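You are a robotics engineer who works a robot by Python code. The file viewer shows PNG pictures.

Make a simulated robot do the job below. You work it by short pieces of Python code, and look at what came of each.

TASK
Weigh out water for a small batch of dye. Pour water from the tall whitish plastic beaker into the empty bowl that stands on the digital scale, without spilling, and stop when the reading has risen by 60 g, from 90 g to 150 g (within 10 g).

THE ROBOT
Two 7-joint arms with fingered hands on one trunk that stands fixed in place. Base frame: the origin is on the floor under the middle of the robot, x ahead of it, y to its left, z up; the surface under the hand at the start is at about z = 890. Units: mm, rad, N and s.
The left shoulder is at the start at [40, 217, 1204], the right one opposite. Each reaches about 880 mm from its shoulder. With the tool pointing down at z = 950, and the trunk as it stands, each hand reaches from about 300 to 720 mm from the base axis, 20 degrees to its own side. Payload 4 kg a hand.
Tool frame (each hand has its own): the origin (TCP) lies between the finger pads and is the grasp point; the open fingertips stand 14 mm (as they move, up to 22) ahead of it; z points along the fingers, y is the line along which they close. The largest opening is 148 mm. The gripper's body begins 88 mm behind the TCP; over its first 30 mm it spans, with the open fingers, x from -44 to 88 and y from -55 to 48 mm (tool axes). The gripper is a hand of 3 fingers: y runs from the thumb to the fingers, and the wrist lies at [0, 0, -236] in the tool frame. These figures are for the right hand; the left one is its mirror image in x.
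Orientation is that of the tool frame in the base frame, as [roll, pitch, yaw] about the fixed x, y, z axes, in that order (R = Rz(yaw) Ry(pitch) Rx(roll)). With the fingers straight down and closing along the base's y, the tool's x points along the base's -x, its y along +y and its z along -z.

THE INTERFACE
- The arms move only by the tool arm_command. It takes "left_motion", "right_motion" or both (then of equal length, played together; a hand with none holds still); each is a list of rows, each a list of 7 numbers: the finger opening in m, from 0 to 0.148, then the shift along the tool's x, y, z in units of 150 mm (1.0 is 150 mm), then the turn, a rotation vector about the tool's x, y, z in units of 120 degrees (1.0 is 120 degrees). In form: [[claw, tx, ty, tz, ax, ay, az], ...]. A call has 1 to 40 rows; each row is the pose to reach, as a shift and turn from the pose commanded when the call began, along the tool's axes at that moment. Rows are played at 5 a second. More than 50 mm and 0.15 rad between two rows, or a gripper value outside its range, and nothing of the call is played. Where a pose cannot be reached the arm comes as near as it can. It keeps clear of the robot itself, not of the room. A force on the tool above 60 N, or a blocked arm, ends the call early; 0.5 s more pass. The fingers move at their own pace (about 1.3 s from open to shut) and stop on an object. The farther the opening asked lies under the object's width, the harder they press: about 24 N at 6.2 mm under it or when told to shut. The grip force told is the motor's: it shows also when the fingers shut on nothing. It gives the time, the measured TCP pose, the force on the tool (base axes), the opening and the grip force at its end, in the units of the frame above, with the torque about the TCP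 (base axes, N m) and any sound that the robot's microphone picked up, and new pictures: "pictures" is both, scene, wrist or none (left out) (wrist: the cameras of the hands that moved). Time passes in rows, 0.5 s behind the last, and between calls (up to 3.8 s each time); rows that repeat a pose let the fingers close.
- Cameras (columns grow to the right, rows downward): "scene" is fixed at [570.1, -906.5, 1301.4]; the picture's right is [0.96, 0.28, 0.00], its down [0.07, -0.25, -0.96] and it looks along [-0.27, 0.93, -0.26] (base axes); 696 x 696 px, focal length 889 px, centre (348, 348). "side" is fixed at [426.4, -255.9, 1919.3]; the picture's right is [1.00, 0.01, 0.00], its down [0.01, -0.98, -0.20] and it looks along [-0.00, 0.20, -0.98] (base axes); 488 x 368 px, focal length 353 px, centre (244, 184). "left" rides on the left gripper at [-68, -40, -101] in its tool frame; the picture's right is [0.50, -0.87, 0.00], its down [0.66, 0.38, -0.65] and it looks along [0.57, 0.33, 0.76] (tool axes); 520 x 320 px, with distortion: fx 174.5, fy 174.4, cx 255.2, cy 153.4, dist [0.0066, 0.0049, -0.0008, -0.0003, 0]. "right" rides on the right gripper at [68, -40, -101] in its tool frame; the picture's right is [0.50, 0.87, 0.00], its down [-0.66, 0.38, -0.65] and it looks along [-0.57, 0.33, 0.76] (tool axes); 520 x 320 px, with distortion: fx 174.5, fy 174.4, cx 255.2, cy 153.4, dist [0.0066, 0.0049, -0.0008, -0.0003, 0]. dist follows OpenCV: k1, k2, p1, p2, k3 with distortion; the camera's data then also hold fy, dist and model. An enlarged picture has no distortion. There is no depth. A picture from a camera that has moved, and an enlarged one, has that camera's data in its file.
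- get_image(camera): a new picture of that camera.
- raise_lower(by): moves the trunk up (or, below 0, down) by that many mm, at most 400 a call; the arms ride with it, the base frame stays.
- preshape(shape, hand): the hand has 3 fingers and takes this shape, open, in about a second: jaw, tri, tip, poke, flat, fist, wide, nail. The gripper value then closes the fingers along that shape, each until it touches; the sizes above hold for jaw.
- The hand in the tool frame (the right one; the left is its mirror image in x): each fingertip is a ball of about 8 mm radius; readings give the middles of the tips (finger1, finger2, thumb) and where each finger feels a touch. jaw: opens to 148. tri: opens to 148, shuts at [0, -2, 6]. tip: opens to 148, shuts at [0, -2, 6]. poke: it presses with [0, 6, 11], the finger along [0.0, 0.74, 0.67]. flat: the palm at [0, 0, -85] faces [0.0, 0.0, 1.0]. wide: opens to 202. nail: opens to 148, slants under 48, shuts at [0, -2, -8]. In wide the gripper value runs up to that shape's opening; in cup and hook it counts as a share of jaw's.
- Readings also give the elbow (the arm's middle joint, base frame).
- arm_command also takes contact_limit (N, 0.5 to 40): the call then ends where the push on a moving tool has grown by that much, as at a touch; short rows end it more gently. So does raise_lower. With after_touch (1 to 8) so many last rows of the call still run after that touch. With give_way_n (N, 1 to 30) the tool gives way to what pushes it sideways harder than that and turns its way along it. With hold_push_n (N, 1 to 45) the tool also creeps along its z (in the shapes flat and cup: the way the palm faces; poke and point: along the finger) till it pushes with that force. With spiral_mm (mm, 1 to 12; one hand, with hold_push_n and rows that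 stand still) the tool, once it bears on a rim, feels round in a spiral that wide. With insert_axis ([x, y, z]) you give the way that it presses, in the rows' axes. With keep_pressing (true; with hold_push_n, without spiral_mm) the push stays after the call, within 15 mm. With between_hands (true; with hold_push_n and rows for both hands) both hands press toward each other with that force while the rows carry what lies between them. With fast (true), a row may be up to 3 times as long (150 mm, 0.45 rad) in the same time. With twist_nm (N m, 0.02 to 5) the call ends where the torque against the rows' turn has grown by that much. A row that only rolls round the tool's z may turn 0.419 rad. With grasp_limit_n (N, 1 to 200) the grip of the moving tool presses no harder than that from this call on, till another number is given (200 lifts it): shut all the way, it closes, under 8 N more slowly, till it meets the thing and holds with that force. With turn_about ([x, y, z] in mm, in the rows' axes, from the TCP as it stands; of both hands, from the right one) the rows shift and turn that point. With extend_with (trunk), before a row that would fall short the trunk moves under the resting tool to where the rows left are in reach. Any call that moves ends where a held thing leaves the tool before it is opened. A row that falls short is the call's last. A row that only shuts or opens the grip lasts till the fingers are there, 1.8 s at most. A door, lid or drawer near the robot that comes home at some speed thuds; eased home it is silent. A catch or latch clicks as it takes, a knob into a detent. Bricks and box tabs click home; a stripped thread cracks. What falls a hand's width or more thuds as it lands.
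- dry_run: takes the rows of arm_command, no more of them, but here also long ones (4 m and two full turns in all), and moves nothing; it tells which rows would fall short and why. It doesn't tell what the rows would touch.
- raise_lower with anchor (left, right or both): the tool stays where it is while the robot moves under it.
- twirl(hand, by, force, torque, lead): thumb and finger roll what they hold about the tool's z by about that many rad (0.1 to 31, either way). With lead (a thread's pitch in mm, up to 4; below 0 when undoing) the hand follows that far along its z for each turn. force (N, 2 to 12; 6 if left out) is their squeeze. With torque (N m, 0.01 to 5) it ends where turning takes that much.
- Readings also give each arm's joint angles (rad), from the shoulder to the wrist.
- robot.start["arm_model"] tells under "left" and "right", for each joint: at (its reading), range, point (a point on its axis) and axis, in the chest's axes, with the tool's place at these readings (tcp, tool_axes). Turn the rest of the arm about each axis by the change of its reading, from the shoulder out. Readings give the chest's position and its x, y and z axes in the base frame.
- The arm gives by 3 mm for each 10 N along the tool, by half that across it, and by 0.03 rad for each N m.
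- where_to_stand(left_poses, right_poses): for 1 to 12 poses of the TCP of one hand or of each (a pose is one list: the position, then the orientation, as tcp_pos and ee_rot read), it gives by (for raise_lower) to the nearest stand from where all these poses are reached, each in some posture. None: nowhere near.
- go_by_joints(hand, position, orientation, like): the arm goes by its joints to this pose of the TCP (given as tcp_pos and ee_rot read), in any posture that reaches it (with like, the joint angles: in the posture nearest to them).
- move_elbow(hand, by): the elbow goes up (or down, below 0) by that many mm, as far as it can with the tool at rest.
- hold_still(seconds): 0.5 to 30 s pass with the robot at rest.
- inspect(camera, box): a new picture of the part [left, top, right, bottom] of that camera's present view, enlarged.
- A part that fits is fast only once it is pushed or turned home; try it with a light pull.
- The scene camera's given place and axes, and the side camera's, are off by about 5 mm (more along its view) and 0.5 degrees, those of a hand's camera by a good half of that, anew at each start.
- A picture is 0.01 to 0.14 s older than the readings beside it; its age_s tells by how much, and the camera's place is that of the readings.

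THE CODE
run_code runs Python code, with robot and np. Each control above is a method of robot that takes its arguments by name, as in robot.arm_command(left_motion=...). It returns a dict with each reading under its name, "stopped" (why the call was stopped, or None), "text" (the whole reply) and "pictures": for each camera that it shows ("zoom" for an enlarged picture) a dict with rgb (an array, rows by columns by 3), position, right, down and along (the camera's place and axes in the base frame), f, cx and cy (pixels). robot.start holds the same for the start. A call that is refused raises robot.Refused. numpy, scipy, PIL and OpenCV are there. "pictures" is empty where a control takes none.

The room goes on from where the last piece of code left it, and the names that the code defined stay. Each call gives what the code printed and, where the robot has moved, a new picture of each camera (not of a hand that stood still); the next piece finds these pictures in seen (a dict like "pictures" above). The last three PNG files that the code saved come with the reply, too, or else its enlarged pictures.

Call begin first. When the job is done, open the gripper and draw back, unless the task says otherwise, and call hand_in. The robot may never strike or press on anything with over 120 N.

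Request:
begin()

```text
The code runs in /workdir/runs/start0.
t: 0.0
left_tcp_pos: [383.9, -10.1, 1244.6]
left_ee_rot: [3.141, -0.001, -3.14]
left_force: [0.5, -0.4, 0.2]
left_wrist_torque: [0.04, -0.03, 0.01]
left_gripper_width: 147.8
left_finger_force: 0.1
left_shape: jaw
left_fingertips: [[-70.7, 41.0, 5.7], [70.5, 40.4, 6.3], [0.0, -81.5, 6.0]]
left_joint angles: [2.168, 0.199, -1.442, 1.614, -1.742, 2.199, -0.831]
left_elbow: [339.6, 258.7, 1414.0]
right_tcp_pos: [330.1, -310.7, 1234.2]
right_ee_rot: [-3.142, 0.001, 3.14]
right_force: [-0.3, -0.5, -0.1]
right_wrist_torque: [0.0, -0.02, 0.01]
right_gripper_width: 148.0
right_finger_force: 0.1
right_shape: jaw
right_fingertips: [[71.3, 40.8, 6.4], [-70.6, 41.4, 6.3], [0.4, -81.2, 5.5]]
right_joint angles: [-0.199, 2.26, 0.695, 2.009, -1.429, 1.957, 1.703]
right_elbow: [115.1, -486.7, 1442.5]
trunk travel left (down, up): [-375.0, 131.0]
chest position: [4.8, -1.8, 1204.1]
chest axes: [[1.0, 0.0, -0.0035], [0.0, 1.0, 0.0014], [0.0035, -0.0014, 1.0]]
at 0 s; pictures: scene, right, left, side
```

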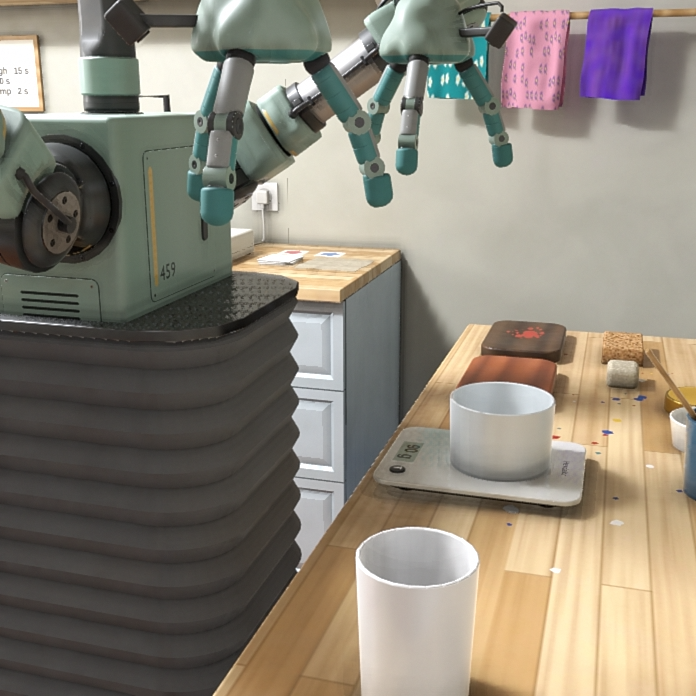

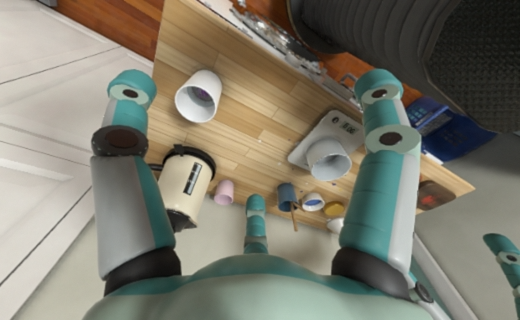

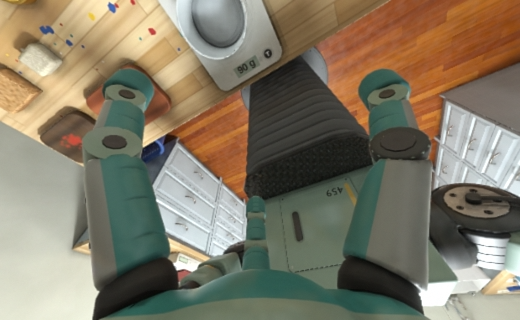

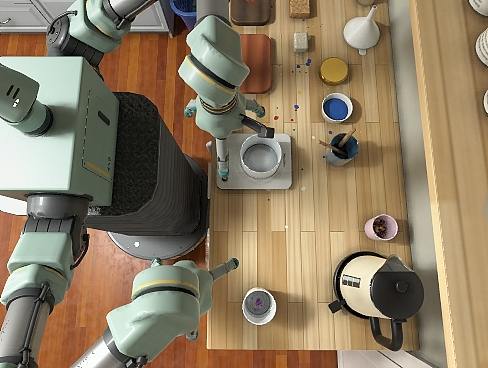

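```python
import json
from PIL import Image
print(robot.start.keys())
for k,v in robot.start['pictures'].items():
    print(k,{a:(b if a!='rgb' else b.shape) for a,b in v.items()})
print(json.dumps(robot.start['arm_model'],default=lambda o:o.tolist()))
def sv(p,name):
    Image.fromarray(p['rgb']).save(name)
z1=robot.inspect(camera='side',box=[220,265,300,345])['pictures']['zoom']; sv(z1,'a.png')
z2=robot.inspect(camera='side',box=[210,110,310,210])['pictures']['zoom']; sv(z2,'b.png')
z3=robot.inspect(camera='scene',box=[360,340,600,580])['pictures']['zoom']; sv(z3,'c.png')
for z in (z1,z2,z3): print({a:(b if a!='rgb' else b.shape) for a,b in z.items()})
```

```text
dict_keys(['stopped', 'text', 't', 'left_tcp_pos', 'left_ee_rot', 'left_force', 'left_wrist_torque', 'left_gripper_width', 'left_finger_force', 'left_shape', 'left_fingertips', 'left_joint angles', 'left_elbow', 'right_tcp_pos', 'right_ee_rot', 'right_force', 'right_wrist_torque', 'right_gripper_width', 'right_finger_force', 'right_shape', 'right_fingertips', 'right_joint angles', 'right_elbow', 'trunk travel left (down, up)', 'chest position', 'chest axes', 'pictures', 'arm_model'])
scene {'position': array([ 570.1, -906.5, 1301.4]), 'right': array([0.9596, 0.2815, 0.    ]), 'down': array([ 0.0746, -0.2542, -0.9643]), 'along': array([-0.2714,  0.9253, -0.2649]), 'f': 889.0, 'cx': 348.0, 'cy': 348.0, 'age_s': 0.123, 'rgb': (696, 696, 3)}
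right {'position': array([ 260.9, -349.6, 1338. ]), 'right': array([-4.982e-01,  8.671e-01,  3.000e-04]), 'down': array([0.6544, 0.3758, 0.6561]), 'along': array([ 0.5688,  0.3271, -0.7546]), 'f': 174.5, 'cx': 255.2, 'cy': 153.4, 'fy': 174.4, 'dist': array([ 0.0066,  0.0049, -0.0008, -0.0003,  0.    ]), 'model': 'radial', 'age_s': 0.115, 'rgb': (320, 520, 3)}
left {'position': array([ 451.6,  -49.8, 1345.8]), 'right': array([-0.498 , -0.8672,  0.0009]), 'down': array([-0.6551,  0.3768,  0.6548]), 'along': array([-0.5682,  0.3255, -0.7558]), 'f': 174.5, 'cx': 255.2, 'cy': 153.4, 'fy': 174.4, 'dist': array([ 0.0066,  0.0049, -0.0008, -0.0003,  0.    ]), 'model': 'radial', 'age_s': 0.101, 'rgb': (320, 520, 3)}
side {'position': array([ 426.4, -255.9, 1919.3]), 'right': array([1.    , 0.0052, 0.    ]), 'down': array([ 0.0051, -0.9794, -0.2018]), 'along': array([-0.001 ,  0.2018, -0.9794]), 'f': 352.8, 'cx': 244.0, 'cy': 184.0, 'age_s': 0.118, 'rgb': (368, 488, 3)}
{"left": {"at": [2.16752, 0.19914, -1.44199, 1.61478, -1.74131, 2.19842, -0.8299], "range": [[-1.15192, 2.96706], [-0.40143, 2.56563], [-2.56563, 2.56563], [0.03491, 2.51327], [-2.86234, 2.86234], [-2.86234, 2.86234], [-3.00197, 3.00197]], "point": [[35.8, 148.2, 0.7], [35.8, 218.3, 0.6], [124.4, 240.1, 61.3], [333.9, 261.6, 209.3], [363.1, 179.2, 243.4], [373.2, -5.8, 280.0], [373.5, -6.0, 225.0]], "axis": [[0.0, -1.0, 0.0014], [-0.5649, 0.0012, 0.8252], [-0.8089, -0.1986, -0.5534], [0.5812, -0.127, -0.8038], [-0.0538, 0.9796, -0.1937], [0.5807, 0.6415, 0.5013], [-0.0055, 0.0033, 1.0]], "slides": [false, false, false, false, false, false, false], "tcp": [374.5, -6.6, 44.4], "tool_axes": [[-1.0, -0.0017, -0.0055], [-0.0016, 1.0, -0.0033], [0.0055, -0.0033, -1.0]]}, "right": {"at": [-0.19897, 2.26038, 0.69412, 2.00905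, -1.42908, 1.95704, 1.70414], "range": [[-1.15192, 2.96706], [-0.40143, 2.56563], [-2.56563, 2.56563], [0.03491, 2.51327], [-2.86234, 2.86234], [-2.86234, 2.86234], [-3.00197, 3.00197]], "point": [[35.8, -144.7, 1.2], [35.8, -214.8, 1.3], [49.3, -299.3, 69.8], [106.5, -484.0, 239.6], [184.4, -437.9, 264.2], [319.8, -306.5, 271.3], [320.3, -306.5, 216.3]], "axis": [[0.0, -1.0, 0.0014], [-0.981, 0.0003, 0.1943], [0.1236, -0.7706, 0.6252], [-0.5124, 0.49, 0.7053], [0.717, 0.696, 0.0374], [-0.1091, 0.858, -0.5019], [0.0081, -0.001, -1.0]], "slides": [false, false, false, false, false, false, false], "tcp": [321.7, -306.7, 35.6], "tool_axes": [[-1.0, 0.0023, -0.0081], [0.0023, 1.0, -0.001], [0.0081, -0.001, -1.0]]}}
{'position': array([ 426.4, -255.9, 1919.3]), 'right': array([1.    , 0.0052, 0.    ]), 'down': array([ 0.0051, -0.9794, -0.2018]), 'along': array([-0.001 ,  0.2018, -0.9794]), 'f': 1623.0, 'cx': 170.4, 'cy': -372.6, 'age_s': 0.118, 'rgb': (368, 488, 3)}
{'position': array([ 426.4, -255.9, 1919.3]), 'right': array([1.    , 0.0052, 0.    ]), 'down': array([ 0.0051, -0.9794, -0.2018]), 'along': array([-0.001 ,  0.2018, -0.9794]), 'f': 1298.4, 'cx': 185.1, 'cy': 272.3, 'age_s': 0.118, 'rgb': (368, 488, 3)}
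{'position': array([ 570.1, -906.5, 1301.4]), 'right': array([0.9596, 0.2815, 0.    ]), 'down': array([ 0.0746, -0.2542, -0.9643]), 'along': array([-0.2714,  0.9253, -0.2649]), 'f': 2578.2, 'cx': -34.8, 'cy': 23.2, 'age_s': 0.123, 'rgb': (696, 696, 3)}
at 0 s; pictures: a.png, b.png, c.png
```

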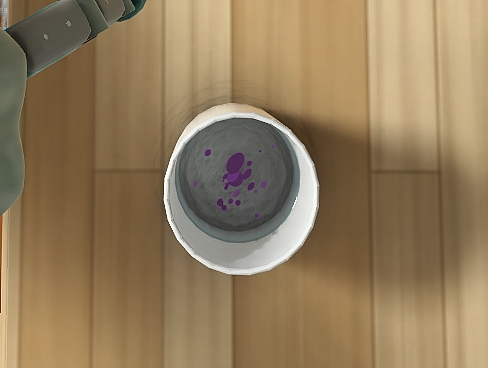

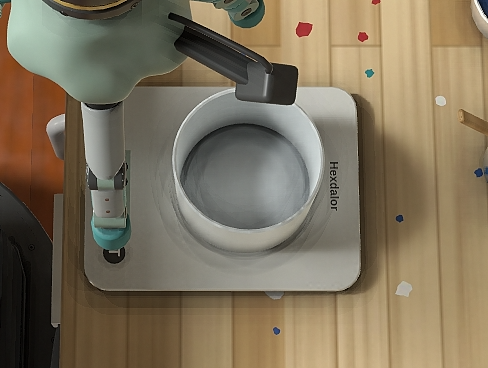

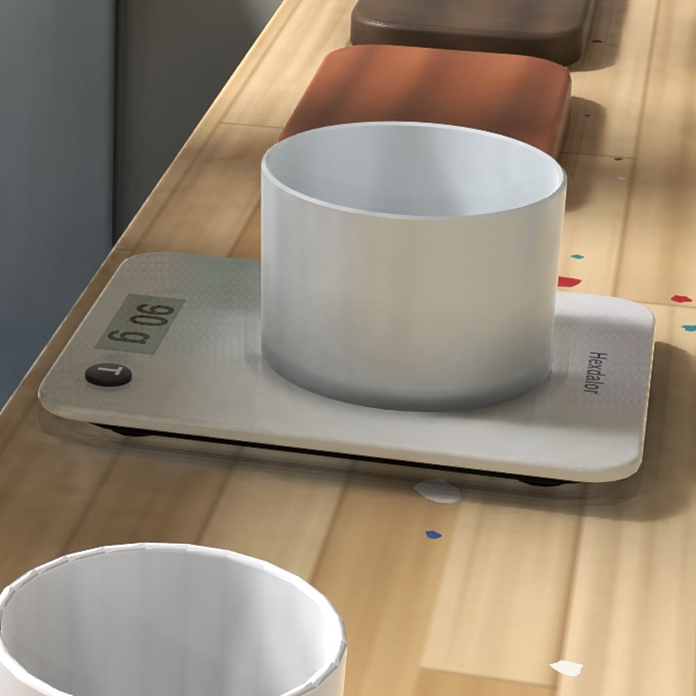

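```python
import cv2
from scipy.spatial.transform import Rotation as Rot
from scipy.optimize import least_squares
def ray(p,u,v):
    if 'dist' in p and p.get('dist') is not None:
        K=np.array([[p['f'],0,p['cx']],[0,p.get('fy',p['f']),p['cy']],[0,0,1]])
        x,y=cv2.undistortPoints(np.array([[[u,v]]],float),K,np.array(p['dist'],float))[0,0]
    else:
        x,y=(u-p['cx'])/p['f'],(v-p['cy'])/p['f']
    d=x*np.array(p['right'])+y*np.array(p['down'])+np.array(p['along'])
    return np.array(p['position'],float),d/np.linalg.norm(d)
def proj(p,X):
    X=np.atleast_2d(X)-p['position']
    c=np.stack([X@p['right'],X@p['down'],X@p['along']],1)
    if 'dist' in p and p.get('dist') is not None:
        K=np.array([[p['f'],0,p['cx']],[0,p.get('fy',p['f']),p['cy']],[0,0,1]])
        return cv2.projectPoints(c,np.zeros(3),np.zeros(3),K,np.array(p['dist'],float))[0][:,0]
    return np.stack([c[:,0]/c[:,2]*p['f']+p['cx'],c[:,1]/c[:,2]*p['f']+p['cy']],1)
def tri(*rs):
    A=np.zeros((3,3));b=np.zeros(3)
    for o,d in rs:
        M=np.eye(3)-np.outer(d,d);A+=M;b+=M@o
    X=np.linalg.solve(A,b)
    return X,[np.linalg.norm(np.cross(X-o,d)) for o,d in rs]
def onz(p,u,v,z):
    o,d=ray(p,u,v);return o+d*(z-o[2])/d[2]
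S=robot.start['pictures']
print('beaker',tri(ray(S['scene'],417.5,556),ray(z1,241,189)))
print('beaker',tri(ray(S['scene'],417.5,556),ray(z1,241,189),ray(S['right'],195,104)))
print('bowl',tri(ray(z3,414,169),ray(z2,248,159)))
print('T',tri(ray(z3,108,373),ray(z2,114,254)))
print('white spot',tri(ray(z3,566,667),ray(z2,403,289)))
print('blue spot',tri(ray(z3,433,535),ray(z2,276,330)))
za=robot.inspect(camera='scene',box=[320,500,516,696])['pictures']['zoom']; sv(za,'a.png')
zb=robot.inspect(camera='right',box=[150,55,250,135])['pictures']['zoom']; sv(zb,'b.png')
zc=robot.inspect(camera='left',box=[150,0,310,100])['pictures']['zoom']; sv(zc,'c.png')
```

```text
beaker (array([ 463.93624241, -374.98666174, 1007.86379213]), [np.float64(0.9344958250938729), np.float64(0.9344958250937744)])
beaker (array([ 462.11330995, -375.53647565, 1005.46835495]), [np.float64(2.378949614024301), np.float64(2.8703473540713693), np.float64(4.4015119505802085)])
bowl (array([472.49724806,  21.26660263, 992.56190259]), [np.float64(0.8177880273717077), np.float64(0.8177880273717176)])
T (array([369.7355023 , -35.73908977, 921.19210916]), [np.float64(0.4092141680732967), np.float64(0.4092141680732331)])
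white spot (array([575.64963252, -53.68765893, 845.16622769]), [np.float64(33.13984948582528), np.float64(33.13984948582521)])
blue spot (array([497.6844795 , -92.33780948, 900.16875705]), [np.float64(0.1071091433252295), np.float64(0.10710914332520192)])
at 0 s; pictures: a.png, b.png, c.png
```

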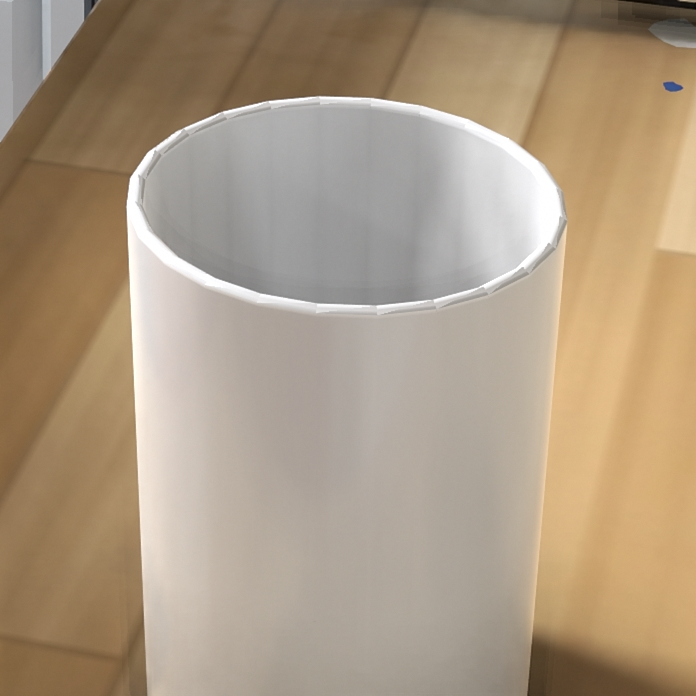

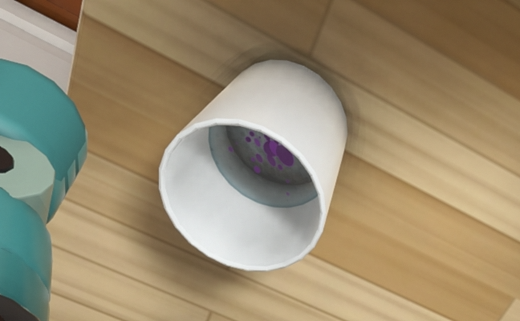

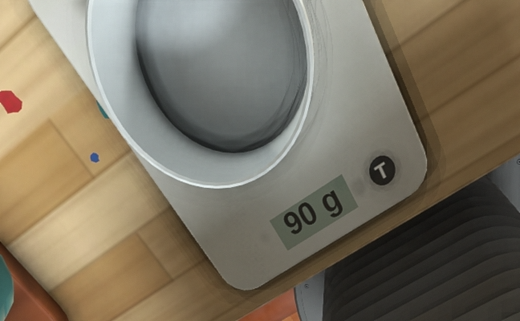

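```python
def fitc(obs,x0,fix=None):
    def res(x):
        x=x.copy()
        if fix:
            for k,v in fix.items(): x[k]=v
        r=[]
        for p,pts in obs:
            th=np.linspace(0,2*np.pi,1441)
            C=np.stack([x[0]+x[3]*np.cos(th),x[1]+x[3]*np.sin(th),x[2]+0*th],1)
            uv=proj(p,C); sc=np.linalg.norm(x[:3]-p['position'])/p['f']
            for q in pts:
                d=np.linalg.norm(uv-q,axis=1); i=d.argmin()
                t=uv[(i+1)%1440]-uv[i-1]; t/=np.linalg.norm(t)
                e=np.array(q)-uv[i]
                r.append((t[0]*e[1]-t[1]*e[0])*sc)
        return np.array(r)
    s=least_squares(res,np.array(x0,float),diff_step=1e-4)
    x=s.x.copy()
    if fix:
        for k,v in fix.items(): x[k]=v
    return x.round(1),np.sqrt((s.fun**2).mean()).round(2)
oa=(za,[(127,205),(567,222),(325,96),(375,315),(180,128),(500,135),(200,282),(490,293)])
o1=(z1,[(164,190),(319,192),(238,111),(245,275),(186,134),(297,135),(187,247),(296,248)])
ob=(zb,[(159,180),(215,119),(290,144),(329,210),(300,260),(250,271),(190,243)])
print('rim',fitc([oa,o1],[463,-375,1007,42]))
print('rim3',fitc([oa,o1,ob],[463,-375,1007,42]))
print('rim side+right',fitc([o1,ob],[463,-375,1007,42]))
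print('rim scene+right',fitc([oa,ob],[463,-375,1007,42]))
o3=(z3,[(261,165),(567,180),(400,121),(420,220),(310,131),(510,138),(310,203),(520,208)])
o2=(z2,[(173,160),(325,160),(249,232),(195,108),(194,209),(303,209),(309,116)])
oc=(zc,[(87,30),(103,100),(150,165),(210,188),(270,170),(305,110),(312,50)])
print('bowl',fitc([o3,o2],[472,21,992,55]))
print('bowl3',fitc([o3,o2,oc],[472,21,992,55]))
ow1=(z1,[(175,178),(237,242),(299,178),(192,222),(283,221)])
ow2=(zb,[(209,135),(220,170),(245,197),(280,208),(315,197)])
print('water',fitc([ow1,ow2],[463,-375,940,39]))
obot=(zb,[(270,60),(310,68),(340,100),(347,125),(250,66)])
obot1=(z1,[(234,103),(205,110),(262,110)])
print('base',fitc([obot,obot1],[463,-375,895,39]))
print('base',fitc([obot,obot1],[463,-375,895,39],fix={0:463,1:-375}))
print('blue',tri(ray(z3,433,535),ray(z2,276,330),ray(za,673,86)))
print('white',tri(ray(z3,437,490),ray(z2,274,293)))
print('corner side',onz(S['side'],208,349,897),onz(S['side'],208,100,897))
```

```text
rim (array([ 464.3, -375.9, 1008.5,   41.5]), np.float64(0.82))
rim3 (array([ 462.2, -374.7, 1006. ,   41.6]), np.float64(2.31))
rim side+right (array([ 465.5, -376.3,  994.5,   42.3]), np.float64(1.24))
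rim scene+right (array([ 460.2, -373.3, 1005.7,   41.5]), np.float64(1.48))
bowl (array([472.3,  21.7, 992.8,  56.3]), np.float64(0.53))
bowl3 (array([469.9,  20.8, 993.2,  56.6]), np.float64(2.27))
water (array([ 465.8, -376.4,  925.7,   37.2]), np.float64(0.96))
base (array([ 465. , -376.4,  875.9,   36.1]), np.float64(0.87))
base (array([ 463. , -375. ,  880.6,   35.6]), np.float64(1.31))
blue (array([497.71331496, -92.35595621, 900.31760971]), [np.float64(0.19020978315376927), np.float64(0.06759364816452512), np.float64(0.14463114737045163)])
white (array([495.8926536 , -63.05649221, 903.20506324]), [np.float64(0.3613526044694094), np.float64(0.3613526044693274)])
corner side [ 330.570031   -500.37259644  897.        ] [311.9642687  220.98536369 897.        ]
at 0 s; pictures: none, as the robot has not moved
```

```python
last=dict(robot.start)
def upd(r):
    for k,v in r.items():
        if k not in('pictures','text'): last[k]=v
    return r
for w in (0.125,0.1,0.08,0.06):
    r=upd(robot.arm_command(right_motion=[[w,0,0,0,0,0,0]]*2))
    print(w,r['right_gripper_width'],r['right_fingertips'])
r=upd(robot.preshape(shape='tri',hand='right'))
print(r['text'])
for w in (0.1,0.08):
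    r=upd(robot.arm_command(right_motion=[[w,0,0,0,0,0,0]]*2))
    print(w,r['right_gripper_width'],r['right_fingertips'])
```

```text
0.125 123.6 [[61.6, 35.1, 5.8], [-61.1, 34.7, 5.0], [0.4, -69.8, 6.0]]
0.1 98.5 [[50.2, 29.1, 5.9], [-50.0, 28.7, 6.1], [0.0, -58.1, 6.1]]
0.08 79.8 [[41.1, 24.1, 6.6], [-40.7, 24.0, 5.2], [-0.4, -48.4, 5.3]]
0.06 58.8 [[32.5, 19.1, 5.8], [-32.8, 18.9, 6.0], [-0.8, -38.0, 6.7]]
t: 8.3
left_tcp_pos: [383.7, -9.7, 1244.4]
left_ee_rot: [3.141, -0.001, -3.14]
left_force: [-0.7, 0.1, -0.3]
left_wrist_torque: [0.0, -0.01, -0.03]
left_gripper_width: 147.8
left_finger_force: 0.0
left_shape: jaw
left_fingertips: [[-70.7, 41.0, 5.7], [70.5, 40.4, 6.3], [0.0, -81.5, 6.0]]
left_joint angles: [2.168, 0.199, -1.443, 1.614, -1.74, 2.199, -0.831]
left_elbow: [339.6, 258.7, 1414.0]
right_tcp_pos: [329.9, -309.4, 1236.9]
right_ee_rot: [3.14, -0.001, 3.14]
right_force: [0.0, 0.8, 0.0]
right_wrist_torque: [0.0, 0.03, 0.0]
right_gripper_width: 139.0
right_finger_force: 0.0
right_shape: tri
right_fingertips: [[68.9, 39.8, 5.7], [-69.3, 39.7, 6.0], [0.5, -79.6, 7.3]]
right_joint angles: [-0.195, 2.262, 0.696, 2.011, -1.424, 1.96, 1.705]
right_elbow: [110.2, -484.7, 1442.8]
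trunk travel left (down, up): [-375.0, 131.0]
chest position: [4.8, -1.8, 1204.1]
chest axes: [[1.0, 0.0, -0.0035], [0.0, 1.0, 0.0014], [0.0035, -0.0014, 1.0]]
0.1 99.2 [[50.2, 29.2, 5.3], [-50.0, 28.9, 5.9], [0.1, -57.7, 6.7]]
0.08 79.3 [[41.5, 23.6, 5.9], [-40.9, 24.7, 5.9], [0.5, -48.6, 6.6]]
at 12 s; pictures: scene, right, side
```

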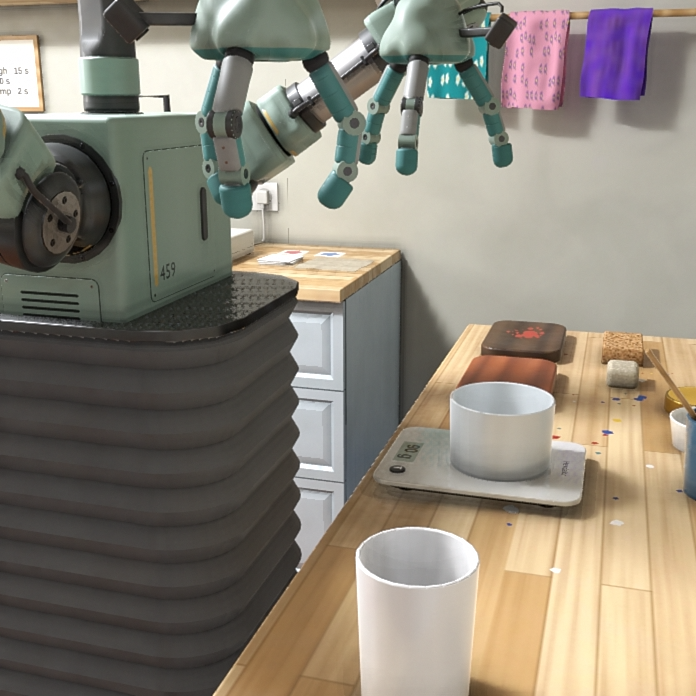

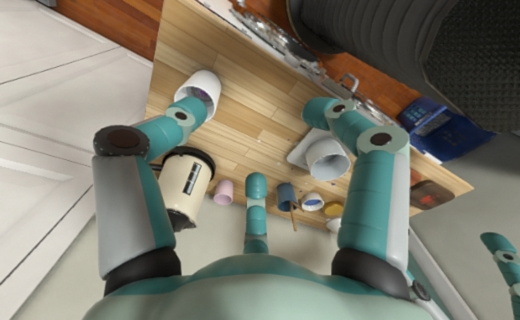

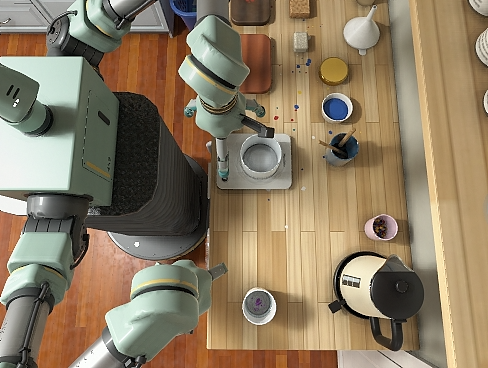

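```python
def pose(h):
    return np.array(last[h+'_tcp_pos'],float),Rot.from_euler('xyz',last[h+'_ee_rot'])
def mkrows(h,poses,w,base=None):
    p0,R0=base or pose(h)
    rows=[]
    for p,R in poses:
        t=R0.inv().apply(np.array(p)-p0)/150
        a=(R0.inv()*R).as_rotvec()/np.radians(120)
        rows.append([float(w)]+[float(x) for x in t]+[float(x) for x in a])
    return rows
def interp(A,B,step=30,astep=0.1,smooth=True,n=None):
    (p0,R0),(p1,R1)=A,B
    p1=np.array(p1,float)
    rv=(R0.inv()*R1).as_rotvec()
    k=1.5 if smooth else 1
    n=n or max(1,int(np.ceil(k*max(np.linalg.norm(p1-p0)/step,np.linalg.norm(rv)/astep))))
    out=[]
    for i in range(1,n+1):
        s=i/n
        if smooth: s=3*s*s-2*s**3
        out.append((p0+(p1-p0)*s,R0*Rot.from_rotvec(rv*s)))
    return out
def show(r,h):
    print(h,'t',r['t'],'stop',r['stopped'],'pos',r[h+'_tcp_pos'],'rot',r[h+'_ee_rot'],'F',r[h+'_force'],'T',r[h+'_wrist_torque'],'w',r[h+'_gripper_width'],'ff',r[h+'_finger_force'],'q',r[h+'_joint angles'],'elb',r[h+'_elbow'])
def move(h,p,R,w,step=30,astep=0.1,smooth=True,n=None,**kw):
    ps=interp(pose(h),(p,R),step,astep,smooth,n)
    assert len(ps)<=40,len(ps)
    r=upd(robot.arm_command(**{h+'_motion':mkrows(h,ps,w)},**kw)); show(r,h); return r
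Rdown=Rot.from_matrix(np.diag([-1.,1,-1]))
def Rz(d): return Rot.from_euler('z',d,degrees=True)
def Rx(d): return Rot.from_euler('x',d,degrees=True)
def P6(p,R): return list(map(float,p))+list(map(float,R.as_euler('xyz')))
# tilt: mouth toward -y  => rotate about +x
for yaw in (-60,179,-179):
    Rg=Rz(yaw)*Rdown
    ps=[((463,-375,1100),Rg),((463,-375,970),Rg),((463,-375,1060),Rg),((471,40,1130),Rg),((471,45,1100),Rx(30)*Rg),((471,30,1050),Rx(60)*Rg),((471,30,1045),Rx(78)*Rg)]
    print(yaw, robot.where_to_stand(right_poses=[P6(*x) for x in ps])['text'])
    try:
        pre=[((400,-340,1180),Rz(yaw/2)*Rdown)]
        print(robot.dry_run(right_motion=mkrows('right',pre+ps,0.14))['text'])
    except robot.Refused as e: print('ref',e)
print(robot.dry_run(left_motion=mkrows('left',[((360,120,1244),Rz(50)*Rdown),((330,230,1150),Rz(150)*Rdown)],0.148))['text'])
```

```text
-60 by: None
right hand would fall short: row 5, 6, 7, 8 (row 5: joint 2, 7 at its end (1 is at the shoulder); short by 281.0 mm and 0.017 rad; another posture of the arm reaches the last pose; with extend_with the robot looks for a place from which the rows are in reach)
right fingertips at the last pose, as now bent (base frame): [[471.0, 46.0, 1090.0], [512.0, 31.0, 1021.0], [430.0, 31.0, 1020.0]]
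179 by: None
right hand would fall short: row 5, 6, 7, 8 (row 5: joint 1, 2 at its end (1 is at the shoulder); short by 188.0 mm and 0.0 rad; another posture of the arm reaches the last pose; with extend_with the robot looks for a place from which the rows are in reach)
right fingertips at the last pose, as now bent (base frame): [[512.0, 31.0, 1020.0], [430.0, 31.0, 1021.0], [472.0, 46.0, 1091.0]]
-179 by: None
right hand would fall short: row 2, 3, 4, 5, 6, 7, 8 (row 2: joint 1, 7 at its end (1 is at the shoulder); short by 103.0 mm and 1.484 rad; another posture of the arm reaches the last pose; with extend_with the robot looks for a place from which the rows are in reach)
right fingertips at the last pose, as now bent (base frame): [[513.0, 31.0, 1021.0], [431.0, 31.0, 1019.0], [470.0, 46.0, 1091.0]]
every row is in reach
left fingertips at the last pose, as now bent (base frame): [[246.0, 231.0, 1145.0], [369.0, 160.0, 1145.0], [369.0, 302.0, 1145.0]]
at 12 s; pictures: scene, side
```

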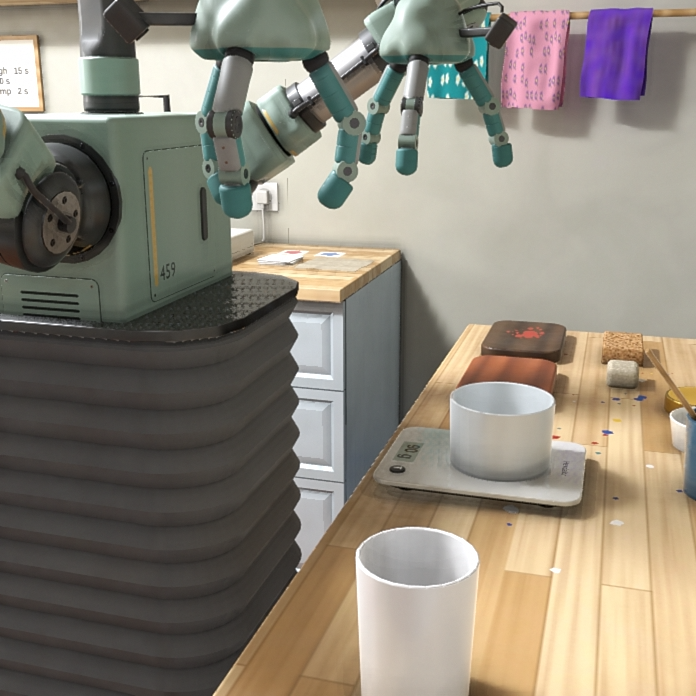

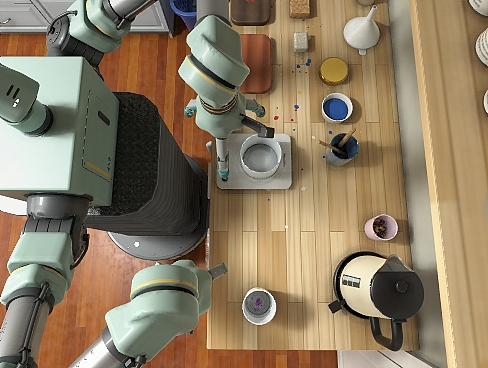

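```python
move('left',(350,130,1240),Rz(60)*Rdown,0.148,step=35,astep=0.12)
move('left',(330,240,1150),Rz(150)*Rdown,0.148,step=35,astep=0.12)
AM=robot.start['arm_model']
def fk(h,q,chest=None):
    m=AM[h]; cp=np.array(last['chest position'] if chest is None else chest,float); CA=np.array(last['chest axes']).T
    R=np.eye(3); t=np.zeros(3); pts=[];axs=[]
    for i in range(7):
        p=R@np.array(m['point'][i])+t; a=R@np.array(m['axis'][i]); a/=np.linalg.norm(a)
        pts.append(CA@p+cp); axs.append(CA@a)
        Ri=Rot.from_rotvec(a*(q[i]-m['at'][i])).as_matrix()
        R=Ri@R; t=Ri@(t-p)+p
    return CA@(R@np.array(m['tcp'])+t)+cp, CA@R@np.array(m['tool_axes']).T, np.array(pts),np.array(axs)
for h in ('left','right'):
    p,R,pts,_=fk(h,last[h+'_joint angles']); print(p,Rot.from_matrix(R).as_euler('xyz'),pts[3])
def ik(h,p,R,q0,chest=None,wn=0.02,it=150):
    rg=np.array(AM[h]['range']); mid=rg.mean(1); hw=(rg[:,1]-rg[:,0])/2
    q=np.array(q0,float); Rm=R.as_matrix()
    for _ in range(it):
        pp,RR,pts,axs=fk(h,q,chest)
        e=np.r_[(np.array(p)-pp)/300,Rot.from_matrix(Rm@RR.T).as_rotvec()]
        J=np.vstack([np.cross(axs,pp-pts).T/300,axs.T])
        Jp=J.T@np.linalg.inv(J@J.T+1e-3*np.eye(6))
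        u=(q-mid)/hw
        dq=Jp@e-(np.eye(7)-np.linalg.pinv(J)@J)@(wn*8*u**7/hw)
        m=np.abs(dq).max()
        if m>0.2: dq*=0.2/m
        q=np.clip(q+dq,rg[:,0],rg[:,1])
        if m<1e-3: break
    return q,np.linalg.norm(e[:3])*300,np.linalg.norm(e[3:]),np.minimum(q-rg[:,0],rg[:,1]-q).min(),pts[3]
for yaw in (-60,60,179):
    Rg=Rz(yaw)*Rdown
    ps=[((463,-375,1100),Rg),((463,-375,970),Rg),((463,-375,1060),Rg),((471,40,1130),Rg),((471,45,1100),Rx(30)*Rg),((471,30,1050),Rx(60)*Rg),((471,30,1045),Rx(78)*Rg)]
    print(yaw, robot.where_to_stand(right_poses=[P6(*x) for x in ps])['text'])
```

```text
left t 15.6 stop None pos [348.3, 129.2, 1240.3] rot [-3.139, -0.003, -2.09] F [0.4, -1.1, -0.4] T [0.04, 0.01, -0.01] w 147.8 ff 0.1 q [2.161, 0.585, -1.375, 1.95, -1.747, 2.307, 0.14] elb [301.4, 393.5, 1389.5]
left t 20.7 stop None pos [330.5, 241.0, 1151.9] rot [-3.138, 0.0, -0.531] F [0.7, -0.2, 0.6] T [0.03, -0.03, 0.03] w 147.8 ff 0.0 q [1.922, 0.946, -1.279, 2.251, -1.932, 2.381, 1.56] elb [258.2, 498.4, 1295.3]
[ 326.46704874  244.21112305 1153.71773362] [-3.13632753 -0.00561635 -0.53090065] [ 259.81908434  497.98900661 1293.21613039]
[ 325.58825877 -305.85747743 1239.7308994 ] [3.14104487 0.00596495 3.13948604] [ 110.86935845 -483.40932433 1443.24940406]
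-60 by: 0.0
60 by: 0.0
179 by: 0.0
at 21 s; pictures: scene, left, side
```

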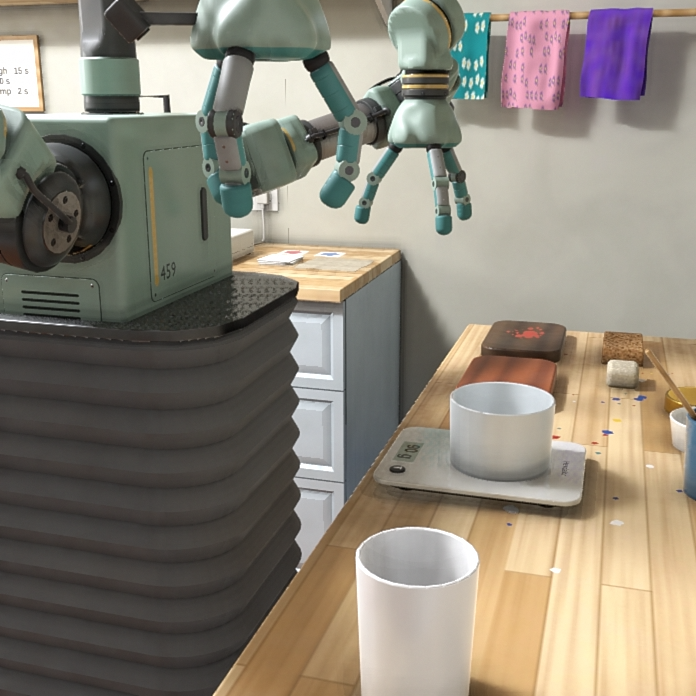

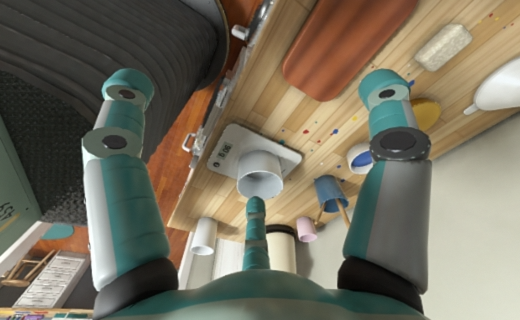

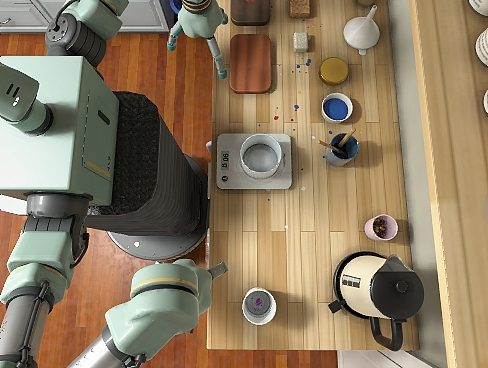

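```python
def path(Rg):
    key=[((463,-375,1100),Rg),((463,-375,970),Rg),((463,-375,1100),Rg),((471,40,1110),Rg),((471,45,1100),Rx(30)*Rg),((471,30,1050),Rx(60)*Rg),((471,30,1045),Rx(78)*Rg)]
    key=[(np.array(a,float),b) for a,b in key]
    return key
def follow(q,key,chest=None,verbose=False):
    worst=9;err=0;out=[]
    for A,B in zip(key[:-1],key[1:]):
        for p,R in interp(A,B,40,0.15,False):
            q,e,ea,m,el=ik('right',p,R,q,chest,it=12)
            worst=min(worst,m);err=max(err,e+300*ea)
        out.append((q.round(2),el.round()))
    return worst,err,out
rng=np.random.default_rng(0)
rg=np.array(AM['right']['range'])
import time
t0=time.time()
for yaw in (-60,179.9):
    Rg=Rz(yaw)*Rdown; key=path(Rg); res=[]
    for i in range(25):
        q0=np.array(last['right_joint angles']) if i==0 else rng.uniform(rg[:,0],rg[:,1])
        q,e,ea,m,el=ik('right',*key[0],q0,it=80)
        if e>2 or ea>0.01: 
            if i==0: print('cur fails')
            continue
        w,err,out=follow(q,key)
        res.append((w,err,i,q.round(2),el.round(),out))
    res.sort(key=lambda x:-x[0])
    print('yaw',yaw,time.time()-t0)
    for x in res[:8]+[x for x in res if x[2]==0]:
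        print(round(x[0],2),round(x[1],1),x[2],x[3],x[4],'| carry',x[5][2],'| end',x[5][-1])
```

```text
yaw -60 7.358199596405029
0.3 0.1 18 [ 1.9   1.06 -1.62  1.72  2.57 -2.24  0.95] [ 233. -519. 1270.] | carry (array([ 1.95,  0.11, -1.67,  1.47,  2.56, -1.89,  1.42]), array([ 381., -224., 1339.])) | end (array([ 0.85,  0.58, -0.85,  1.83,  2.2 , -0.99,  0.47]), array([ 292., -398., 1011.]))
0.3 0.1 17 [ 1.9   1.06 -1.62  1.72  2.57 -2.24  0.95] [ 233. -519. 1270.] | carry (array([ 1.95,  0.11, -1.67,  1.47,  2.56, -1.89,  1.42]), array([ 381., -224., 1339.])) | end (array([ 0.85,  0.58, -0.85,  1.83,  2.2 , -0.99,  0.47]), array([ 292., -398., 1011.]))
0.0 259.7 0 [-0.66  2.26  0.6   1.71 -1.53  1.6   2.65] [ 211. -484. 1385.] | carry (array([-1.15,  2.57,  1.52,  1.67, -1.85,  1.88,  3.  ]), array([ 336., -388., 1334.])) | end (array([-1.15,  2.57,  0.73,  1.85,  0.77,  0.73,  1.38]), array([ 339., -396., 1313.]))
0.0 412.3 3 [ 2.23 -0.27  2.11  1.71 -1.78 -1.45 -1.26] [ 332. -141. 1413.] | carry (array([ 2.63, -0.4 ,  2.57,  1.8 , -1.75, -1.4 , -0.43]), array([ 230.,  -87., 1491.])) | end (array([ 1.98, -0.4 ,  2.57,  1.84, -0.32, -2.47, -0.81]), array([ 364.,  -87., 1318.]))
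0.0 260.5 4 [-0.75  2.2   0.77  1.71 -1.66  1.73  2.64] [ 213. -498. 1360.] | carry (array([-1.15,  2.57,  1.52,  1.67, -1.85,  1.89,  3.  ]), array([ 336., -388., 1335.])) | end (array([-1.15,  2.57,  0.73,  1.85,  0.77,  0.73,  1.38]), array([ 339., -396., 1313.]))
0.0 260.1 5 [-0.71  2.22  0.71  1.71 -1.62  1.68  2.65] [ 212. -494. 1368.] | carry (array([-1.15,  2.57,  1.52,  1.67, -1.85,  1.88,  3.  ]), array([ 336., -388., 1334.])) | end (array([-1.15,  2.57,  0.73,  1.85,  0.77,  0.73,  1.38]), array([ 339., -396., 1313.]))
0.0 258.9 11 [-0.59  2.34  0.45  1.71 -1.39  1.47  2.63] [ 210. -467. 1410.] | carry (array([-1.15,  2.57,  1.51,  1.67, -1.84,  1.88,  3.  ]), array([ 336., -388., 1334.])) | end (array([-1.15,  2.57,  0.73,  1.85,  0.77,  0.73,  1.38]), array([ 339., -396., 1313.]))
0.0 258.8 12 [-0.58  2.36  0.42  1.71 -1.36  1.45  2.63] [ 210. -462. 1415.] | carry (array([-1.15,  2.57,  1.51,  1.67, -1.84,  1.87,  3.  ]), array([ 336., -388., 1334.])) | end (array([-1.15,  2.57,  0.73,  1.85,  0.77,  0.73,  1.38]), array([ 339., -396., 1313.]))
0.0 259.7 0 [-0.66  2.26  0.6   1.71 -1.53  1.6   2.65] [ 211. -484. 1385.] | carry (array([-1.15,  2.57,  1.52,  1.67, -1.85,  1.88,  3.  ]), array([ 336., -388., 1334.])) | end (array([-1.15,  2.57,  0.73,  1.85,  0.77,  0.73,  1.38]), array([ 339., -396., 1313.]))
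cur fails
yaw 179.9 17.058943510055542
0.51 0.1 23 [ 1.93  1.06 -1.65  1.72 -2.15  2.22 -1.69] [ 232. -519. 1273.] | carry (array([ 1.94,  0.11, -1.65,  1.47, -1.82,  1.91, -0.84]), array([ 383., -225., 1334.])) | end (array([ 0.9 ,  0.62, -0.94,  1.83, -1.39,  0.91, -1.12]), array([ 296., -407., 1025.]))
0.51 0.1 4 [ 1.99  1.06 -1.75  1.72 -2.09  2.15 -1.66] [ 229. -519. 1284.] | carry (array([ 1.94,  0.11, -1.65,  1.47, -1.82,  1.91, -0.84]), array([ 383., -225., 1334.])) | end (array([ 0.9 ,  0.62, -0.94,  1.83, -1.39,  0.91, -1.12]), array([ 296., -407., 1026.]))
0.0 780.2 1 [ 1.64 -0.33  1.23  1.71 -0.73 -2.47  1.12] [ 393. -123. 1238.] | carry (array([ 1.42, -0.4 ,  0.74,  2.21, -0.65, -2.86,  2.22]), array([ 384.,  -91., 1177.])) | end (array([ 1.98, -0.4 ,  2.57,  1.84, -0.32, -2.47,  1.29]), array([ 364.,  -87., 1318.]))
0.0 292.3 3 [-0.74  2.2   0.76  1.72 -1.66  1.72 -1.54] [ 213. -497. 1361.] | carry (array([-1.13,  2.57,  1.39,  1.65, -1.67,  1.73, -0.68]), array([ 334., -389., 1338.])) | end (array([-1.15,  2.55,  0.84,  1.87,  0.67,  0.63, -2.69]), array([ 336., -401., 1315.]))
0.0 780.2 9 [ 1.64 -0.33  1.24  1.71 -0.74 -2.46  1.11] [ 393. -122. 1240.] | carry (array([ 1.42, -0.4 ,  0.74,  2.21, -0.65, -2.86,  2.22]), array([ 384.,  -91., 1177.])) | end (array([ 1.98, -0.4 ,  2.57,  1.84, -0.32, -2.47,  1.29]), array([ 364.,  -87., 1318.]))
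0.0 780.2 10 [ 1.65 -0.34  1.25  1.71 -0.76 -2.44  1.1 ] [ 393. -121. 1242.] | carry (array([ 1.42, -0.4 ,  0.74,  2.21, -0.65, -2.86,  2.22]), array([ 384.,  -91., 1177.])) | end (array([ 1.98, -0.4 ,  2.57,  1.84, -0.32, -2.47,  1.29]), array([ 364.,  -87., 1318.]))
0.0 407.1 11 [-0.63  2.29  0.56  1.72  2.57 -1.56  2.52] [ 210. -479. 1393.] | carry (array([-0.87,  2.57,  1.01,  1.7 ,  2.62, -1.3 ,  3.  ]), array([ 296., -392., 1399.])) | end (array([-1.15,  2.35,  1.36,  2.07,  2.86, -0.29,  1.62]), array([ 297., -453., 1312.]))
0.0 780.2 12 [ 1.64 -0.33  1.23  1.71 -0.72 -2.48  1.12] [ 393. -123. 1238.] | carry (array([ 1.42, -0.4 ,  0.74,  2.21, -0.65, -2.86,  2.22]), array([ 384.,  -91., 1177.])) | end (array([ 1.98, -0.4 ,  2.57,  1.84, -0.32, -2.47,  1.29]), array([ 364.,  -87., 1318.]))
at 21 s; pictures: none, as the robot has not moved
```

```python
Rg=Rz(180)*Rdown
tgt=np.array([400,-380,1220.])
qn,e,ea,m,el=ik('right',tgt,Rg,[1.93,1.06,-1.65,1.72,-2.15,2.22,-1.69])
print(qn.round(2),e,ea,m,el)
q0=np.array(last['right_joint angles'])
for s in np.linspace(0,1,11):
    p,R,pts,_=fk('right',q0+(qn-q0)*s); print(round(s,1),p.round(),R[:,2].round(2),pts[3].round(),pts[5].round())
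```

```text
[ 2.45  1.06 -1.95  1.72 -2.03  2.43 -1.84] 2.49535449052598e-05 4.800765340629168e-07 0.43070669510198156 [ 179.67952212 -518.63590931 1354.12542357]
0.0 [ 326. -306. 1240.] [ 0.01  0.   -1.  ] [ 111. -483. 1443.] [ 324. -306. 1475.]
0.1 [ 309. -369. 1245.] [ 0.07  0.07 -1.  ] [  53. -515. 1414.] [ 292. -385. 1480.]
0.2 [ 292. -415. 1232.] [ 0.12  0.17 -0.98] [  15. -541. 1369.] [ 263. -454. 1463.]
0.3 [ 285. -441. 1206.] [ 0.15  0.27 -0.95] [   0. -561. 1317.] [ 250. -506. 1430.]
0.4 [ 291. -447. 1177.] [ 0.15  0.38 -0.92] [   9. -574. 1269.] [ 257. -536. 1392.]
0.5 [ 310. -437. 1153.] [ 0.12  0.45 -0.89] [  38. -580. 1233.] [ 282. -542. 1362.]
0.6 [ 334. -417. 1141.] [ 0.06  0.47 -0.88] [  78. -579. 1217.] [ 319. -528. 1349.]
0.7 [ 359. -394. 1142.] [ 0.01  0.43 -0.9 ] [ 122. -571. 1224.] [ 357. -497. 1355.]
0.8 [ 381. -377. 1156.] [-0.02  0.34 -0.94] [ 158. -558. 1252.] [ 386. -456. 1378.]
0.9 [ 395. -371. 1182.] [-0.03  0.19 -0.98] [ 180. -540. 1298.] [ 401. -415. 1413.]
1.0 [ 400. -380. 1220.] [-0. -0. -1.] [ 180. -519. 1354.] [ 400. -380. 1456.]
at 21 s; pictures: none, as the robot has not moved
```

```python
tgt=np.array([400,-380,1200.])
qn,e,ea,m,el=ik('right',tgt,Rg,[2.2,1.06,-1.75,1.72,-2.15,2.22,-1.69])
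print(qn.round(2))
try:
    r=upd(robot.go_by_joints(hand='right',position=list(tgt),orientation=list(map(float,Rg.as_euler('xyz'))),like=list(map(float,qn))))
    show(r,'right'); print(r['chest position'])
except robot.Refused as e: print('refused',e)
```

```text
[ 2.39  1.09 -1.92  1.77 -2.03  2.39 -1.79]
right t 26.9 stop None pos [400.6, -379.7, 1200.6] rot [-3.14, -0.003, -0.002] F [0.8, -1.0, -0.6] T [-0.03, -0.03, 0.0] w 79.6 ff 0.1 q [2.379, 1.093, -1.887, 1.787, -2.046, 2.416, -1.78] elb [181.7, -530.4, 1338.8]
[4.4, -0.5, 1205.4]
at 27 s; pictures: scene, right, side
```

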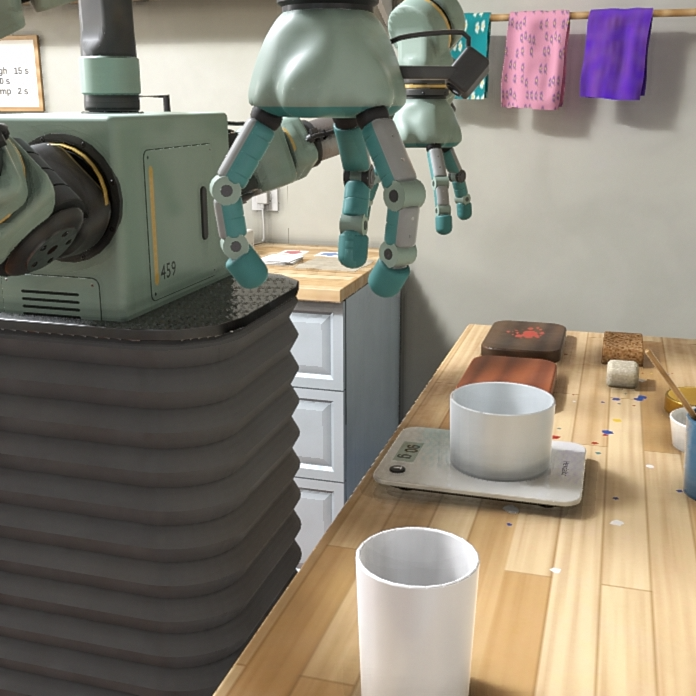

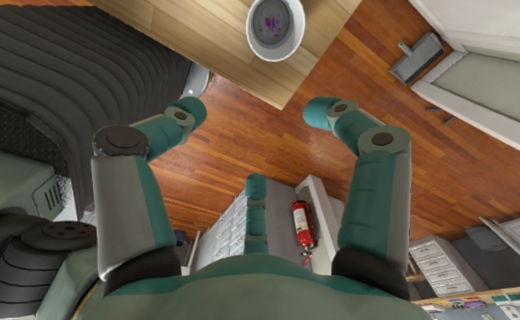

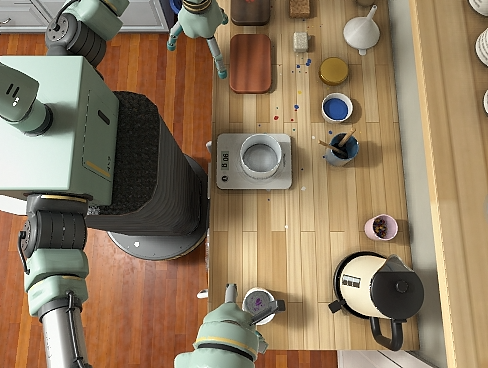

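```python
key=path(Rg)
print(robot.dry_run(right_motion=mkrows('right',key,0.14))['text'])
zA=robot.inspect(camera='right',box=[210,0,340,80])['pictures']['zoom']; sv(zA,'a.png')
move('right',(463,-375,1060),Rg,0.14,step=25)
r=upd(robot.hold_still(seconds=1)); print(r['text'])
pw=robot.get_image(camera='right')['pictures']['right']
c=proj(pw,[463,-375,1005])[0]; print(c)
zB=robot.inspect(camera='right',box=[int(c[0]-110),max(0,int(c[1]-85)),int(c[0]+110),max(0,int(c[1]-85))+135])['pictures']['zoom']; sv(zB,'b.png')
zC=robot.inspect(camera='scene',box=[280,380,580,680])['pictures']['zoom']; sv(zC,'c.png')
```

```text
every row is in reach
right fingertips at the last pose, as now bent (base frame): [[510.0, 31.0, 1019.0], [428.0, 30.0, 1019.0], [469.0, 46.0, 1089.0]]
right t 29.7 stop None pos [462.3, -374.9, 1060.7] rot [-3.138, 0.005, 0.005] F [0.0, -0.4, -0.5] T [-0.02, 0.0, 0.0] w 140.7 ff 0.1 q [1.963, 1.082, -1.815, 1.782, -2.032, 2.0, -1.555] elb [222.2, -528.2, 1272.2]
t: 30.7
left_tcp_pos: [330.5, 240.7, 1152.0]
left_ee_rot: [-3.138, 0.0, -0.531]
left_force: [0.1, 0.5, -0.4]
left_mean force: [-0.21, 0.06, 0.02]
left_wrist_torque: [0.01, 0.01, 0.02]
left_gripper_width: 147.8
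left_finger_force: 0.0
left_shape: jaw
left_fingertips: [[-70.7, 41.0, 5.7], [70.5, 40.4, 6.3], [0.0, -81.5, 6.0]]
left_joint angles: [1.902, 0.944, -1.257, 2.255, -1.946, 2.398, 1.557]
left_elbow: [263.9, 493.1, 1294.1]
right_tcp_pos: [462.3, -375.0, 1060.8]
right_ee_rot: [-3.138, 0.005, 0.005]
right_force: [0.1, -0.5, -0.4]
right_mean force: [0.12, 0.04, 0.08]
right_wrist_torque: [0.03, 0.01, 0.0]
right_gripper_width: 140.7
right_finger_force: 0.1
right_shape: tri
right_fingertips: [[68.2, 39.0, 6.2], [-66.9, 39.0, 6.3], [0.5, -77.4, 5.7]]
right_joint angles: [1.963, 1.084, -1.815, 1.782, -2.032, 2.0, -1.555]
right_elbow: [222.2, -528.2, 1272.2]
trunk travel left (down, up): [-375.0, 131.0]
chest position: [4.8, -0.5, 1205.4]
chest axes: [[1.0, 0.0, -0.0038], [0.0, 1.0, 0.0004], [0.0038, -0.0004, 1.0]]
[256.14430421 109.66787704]
at 31 s; pictures: scene, right, side, a.png, b.png, c.png
```

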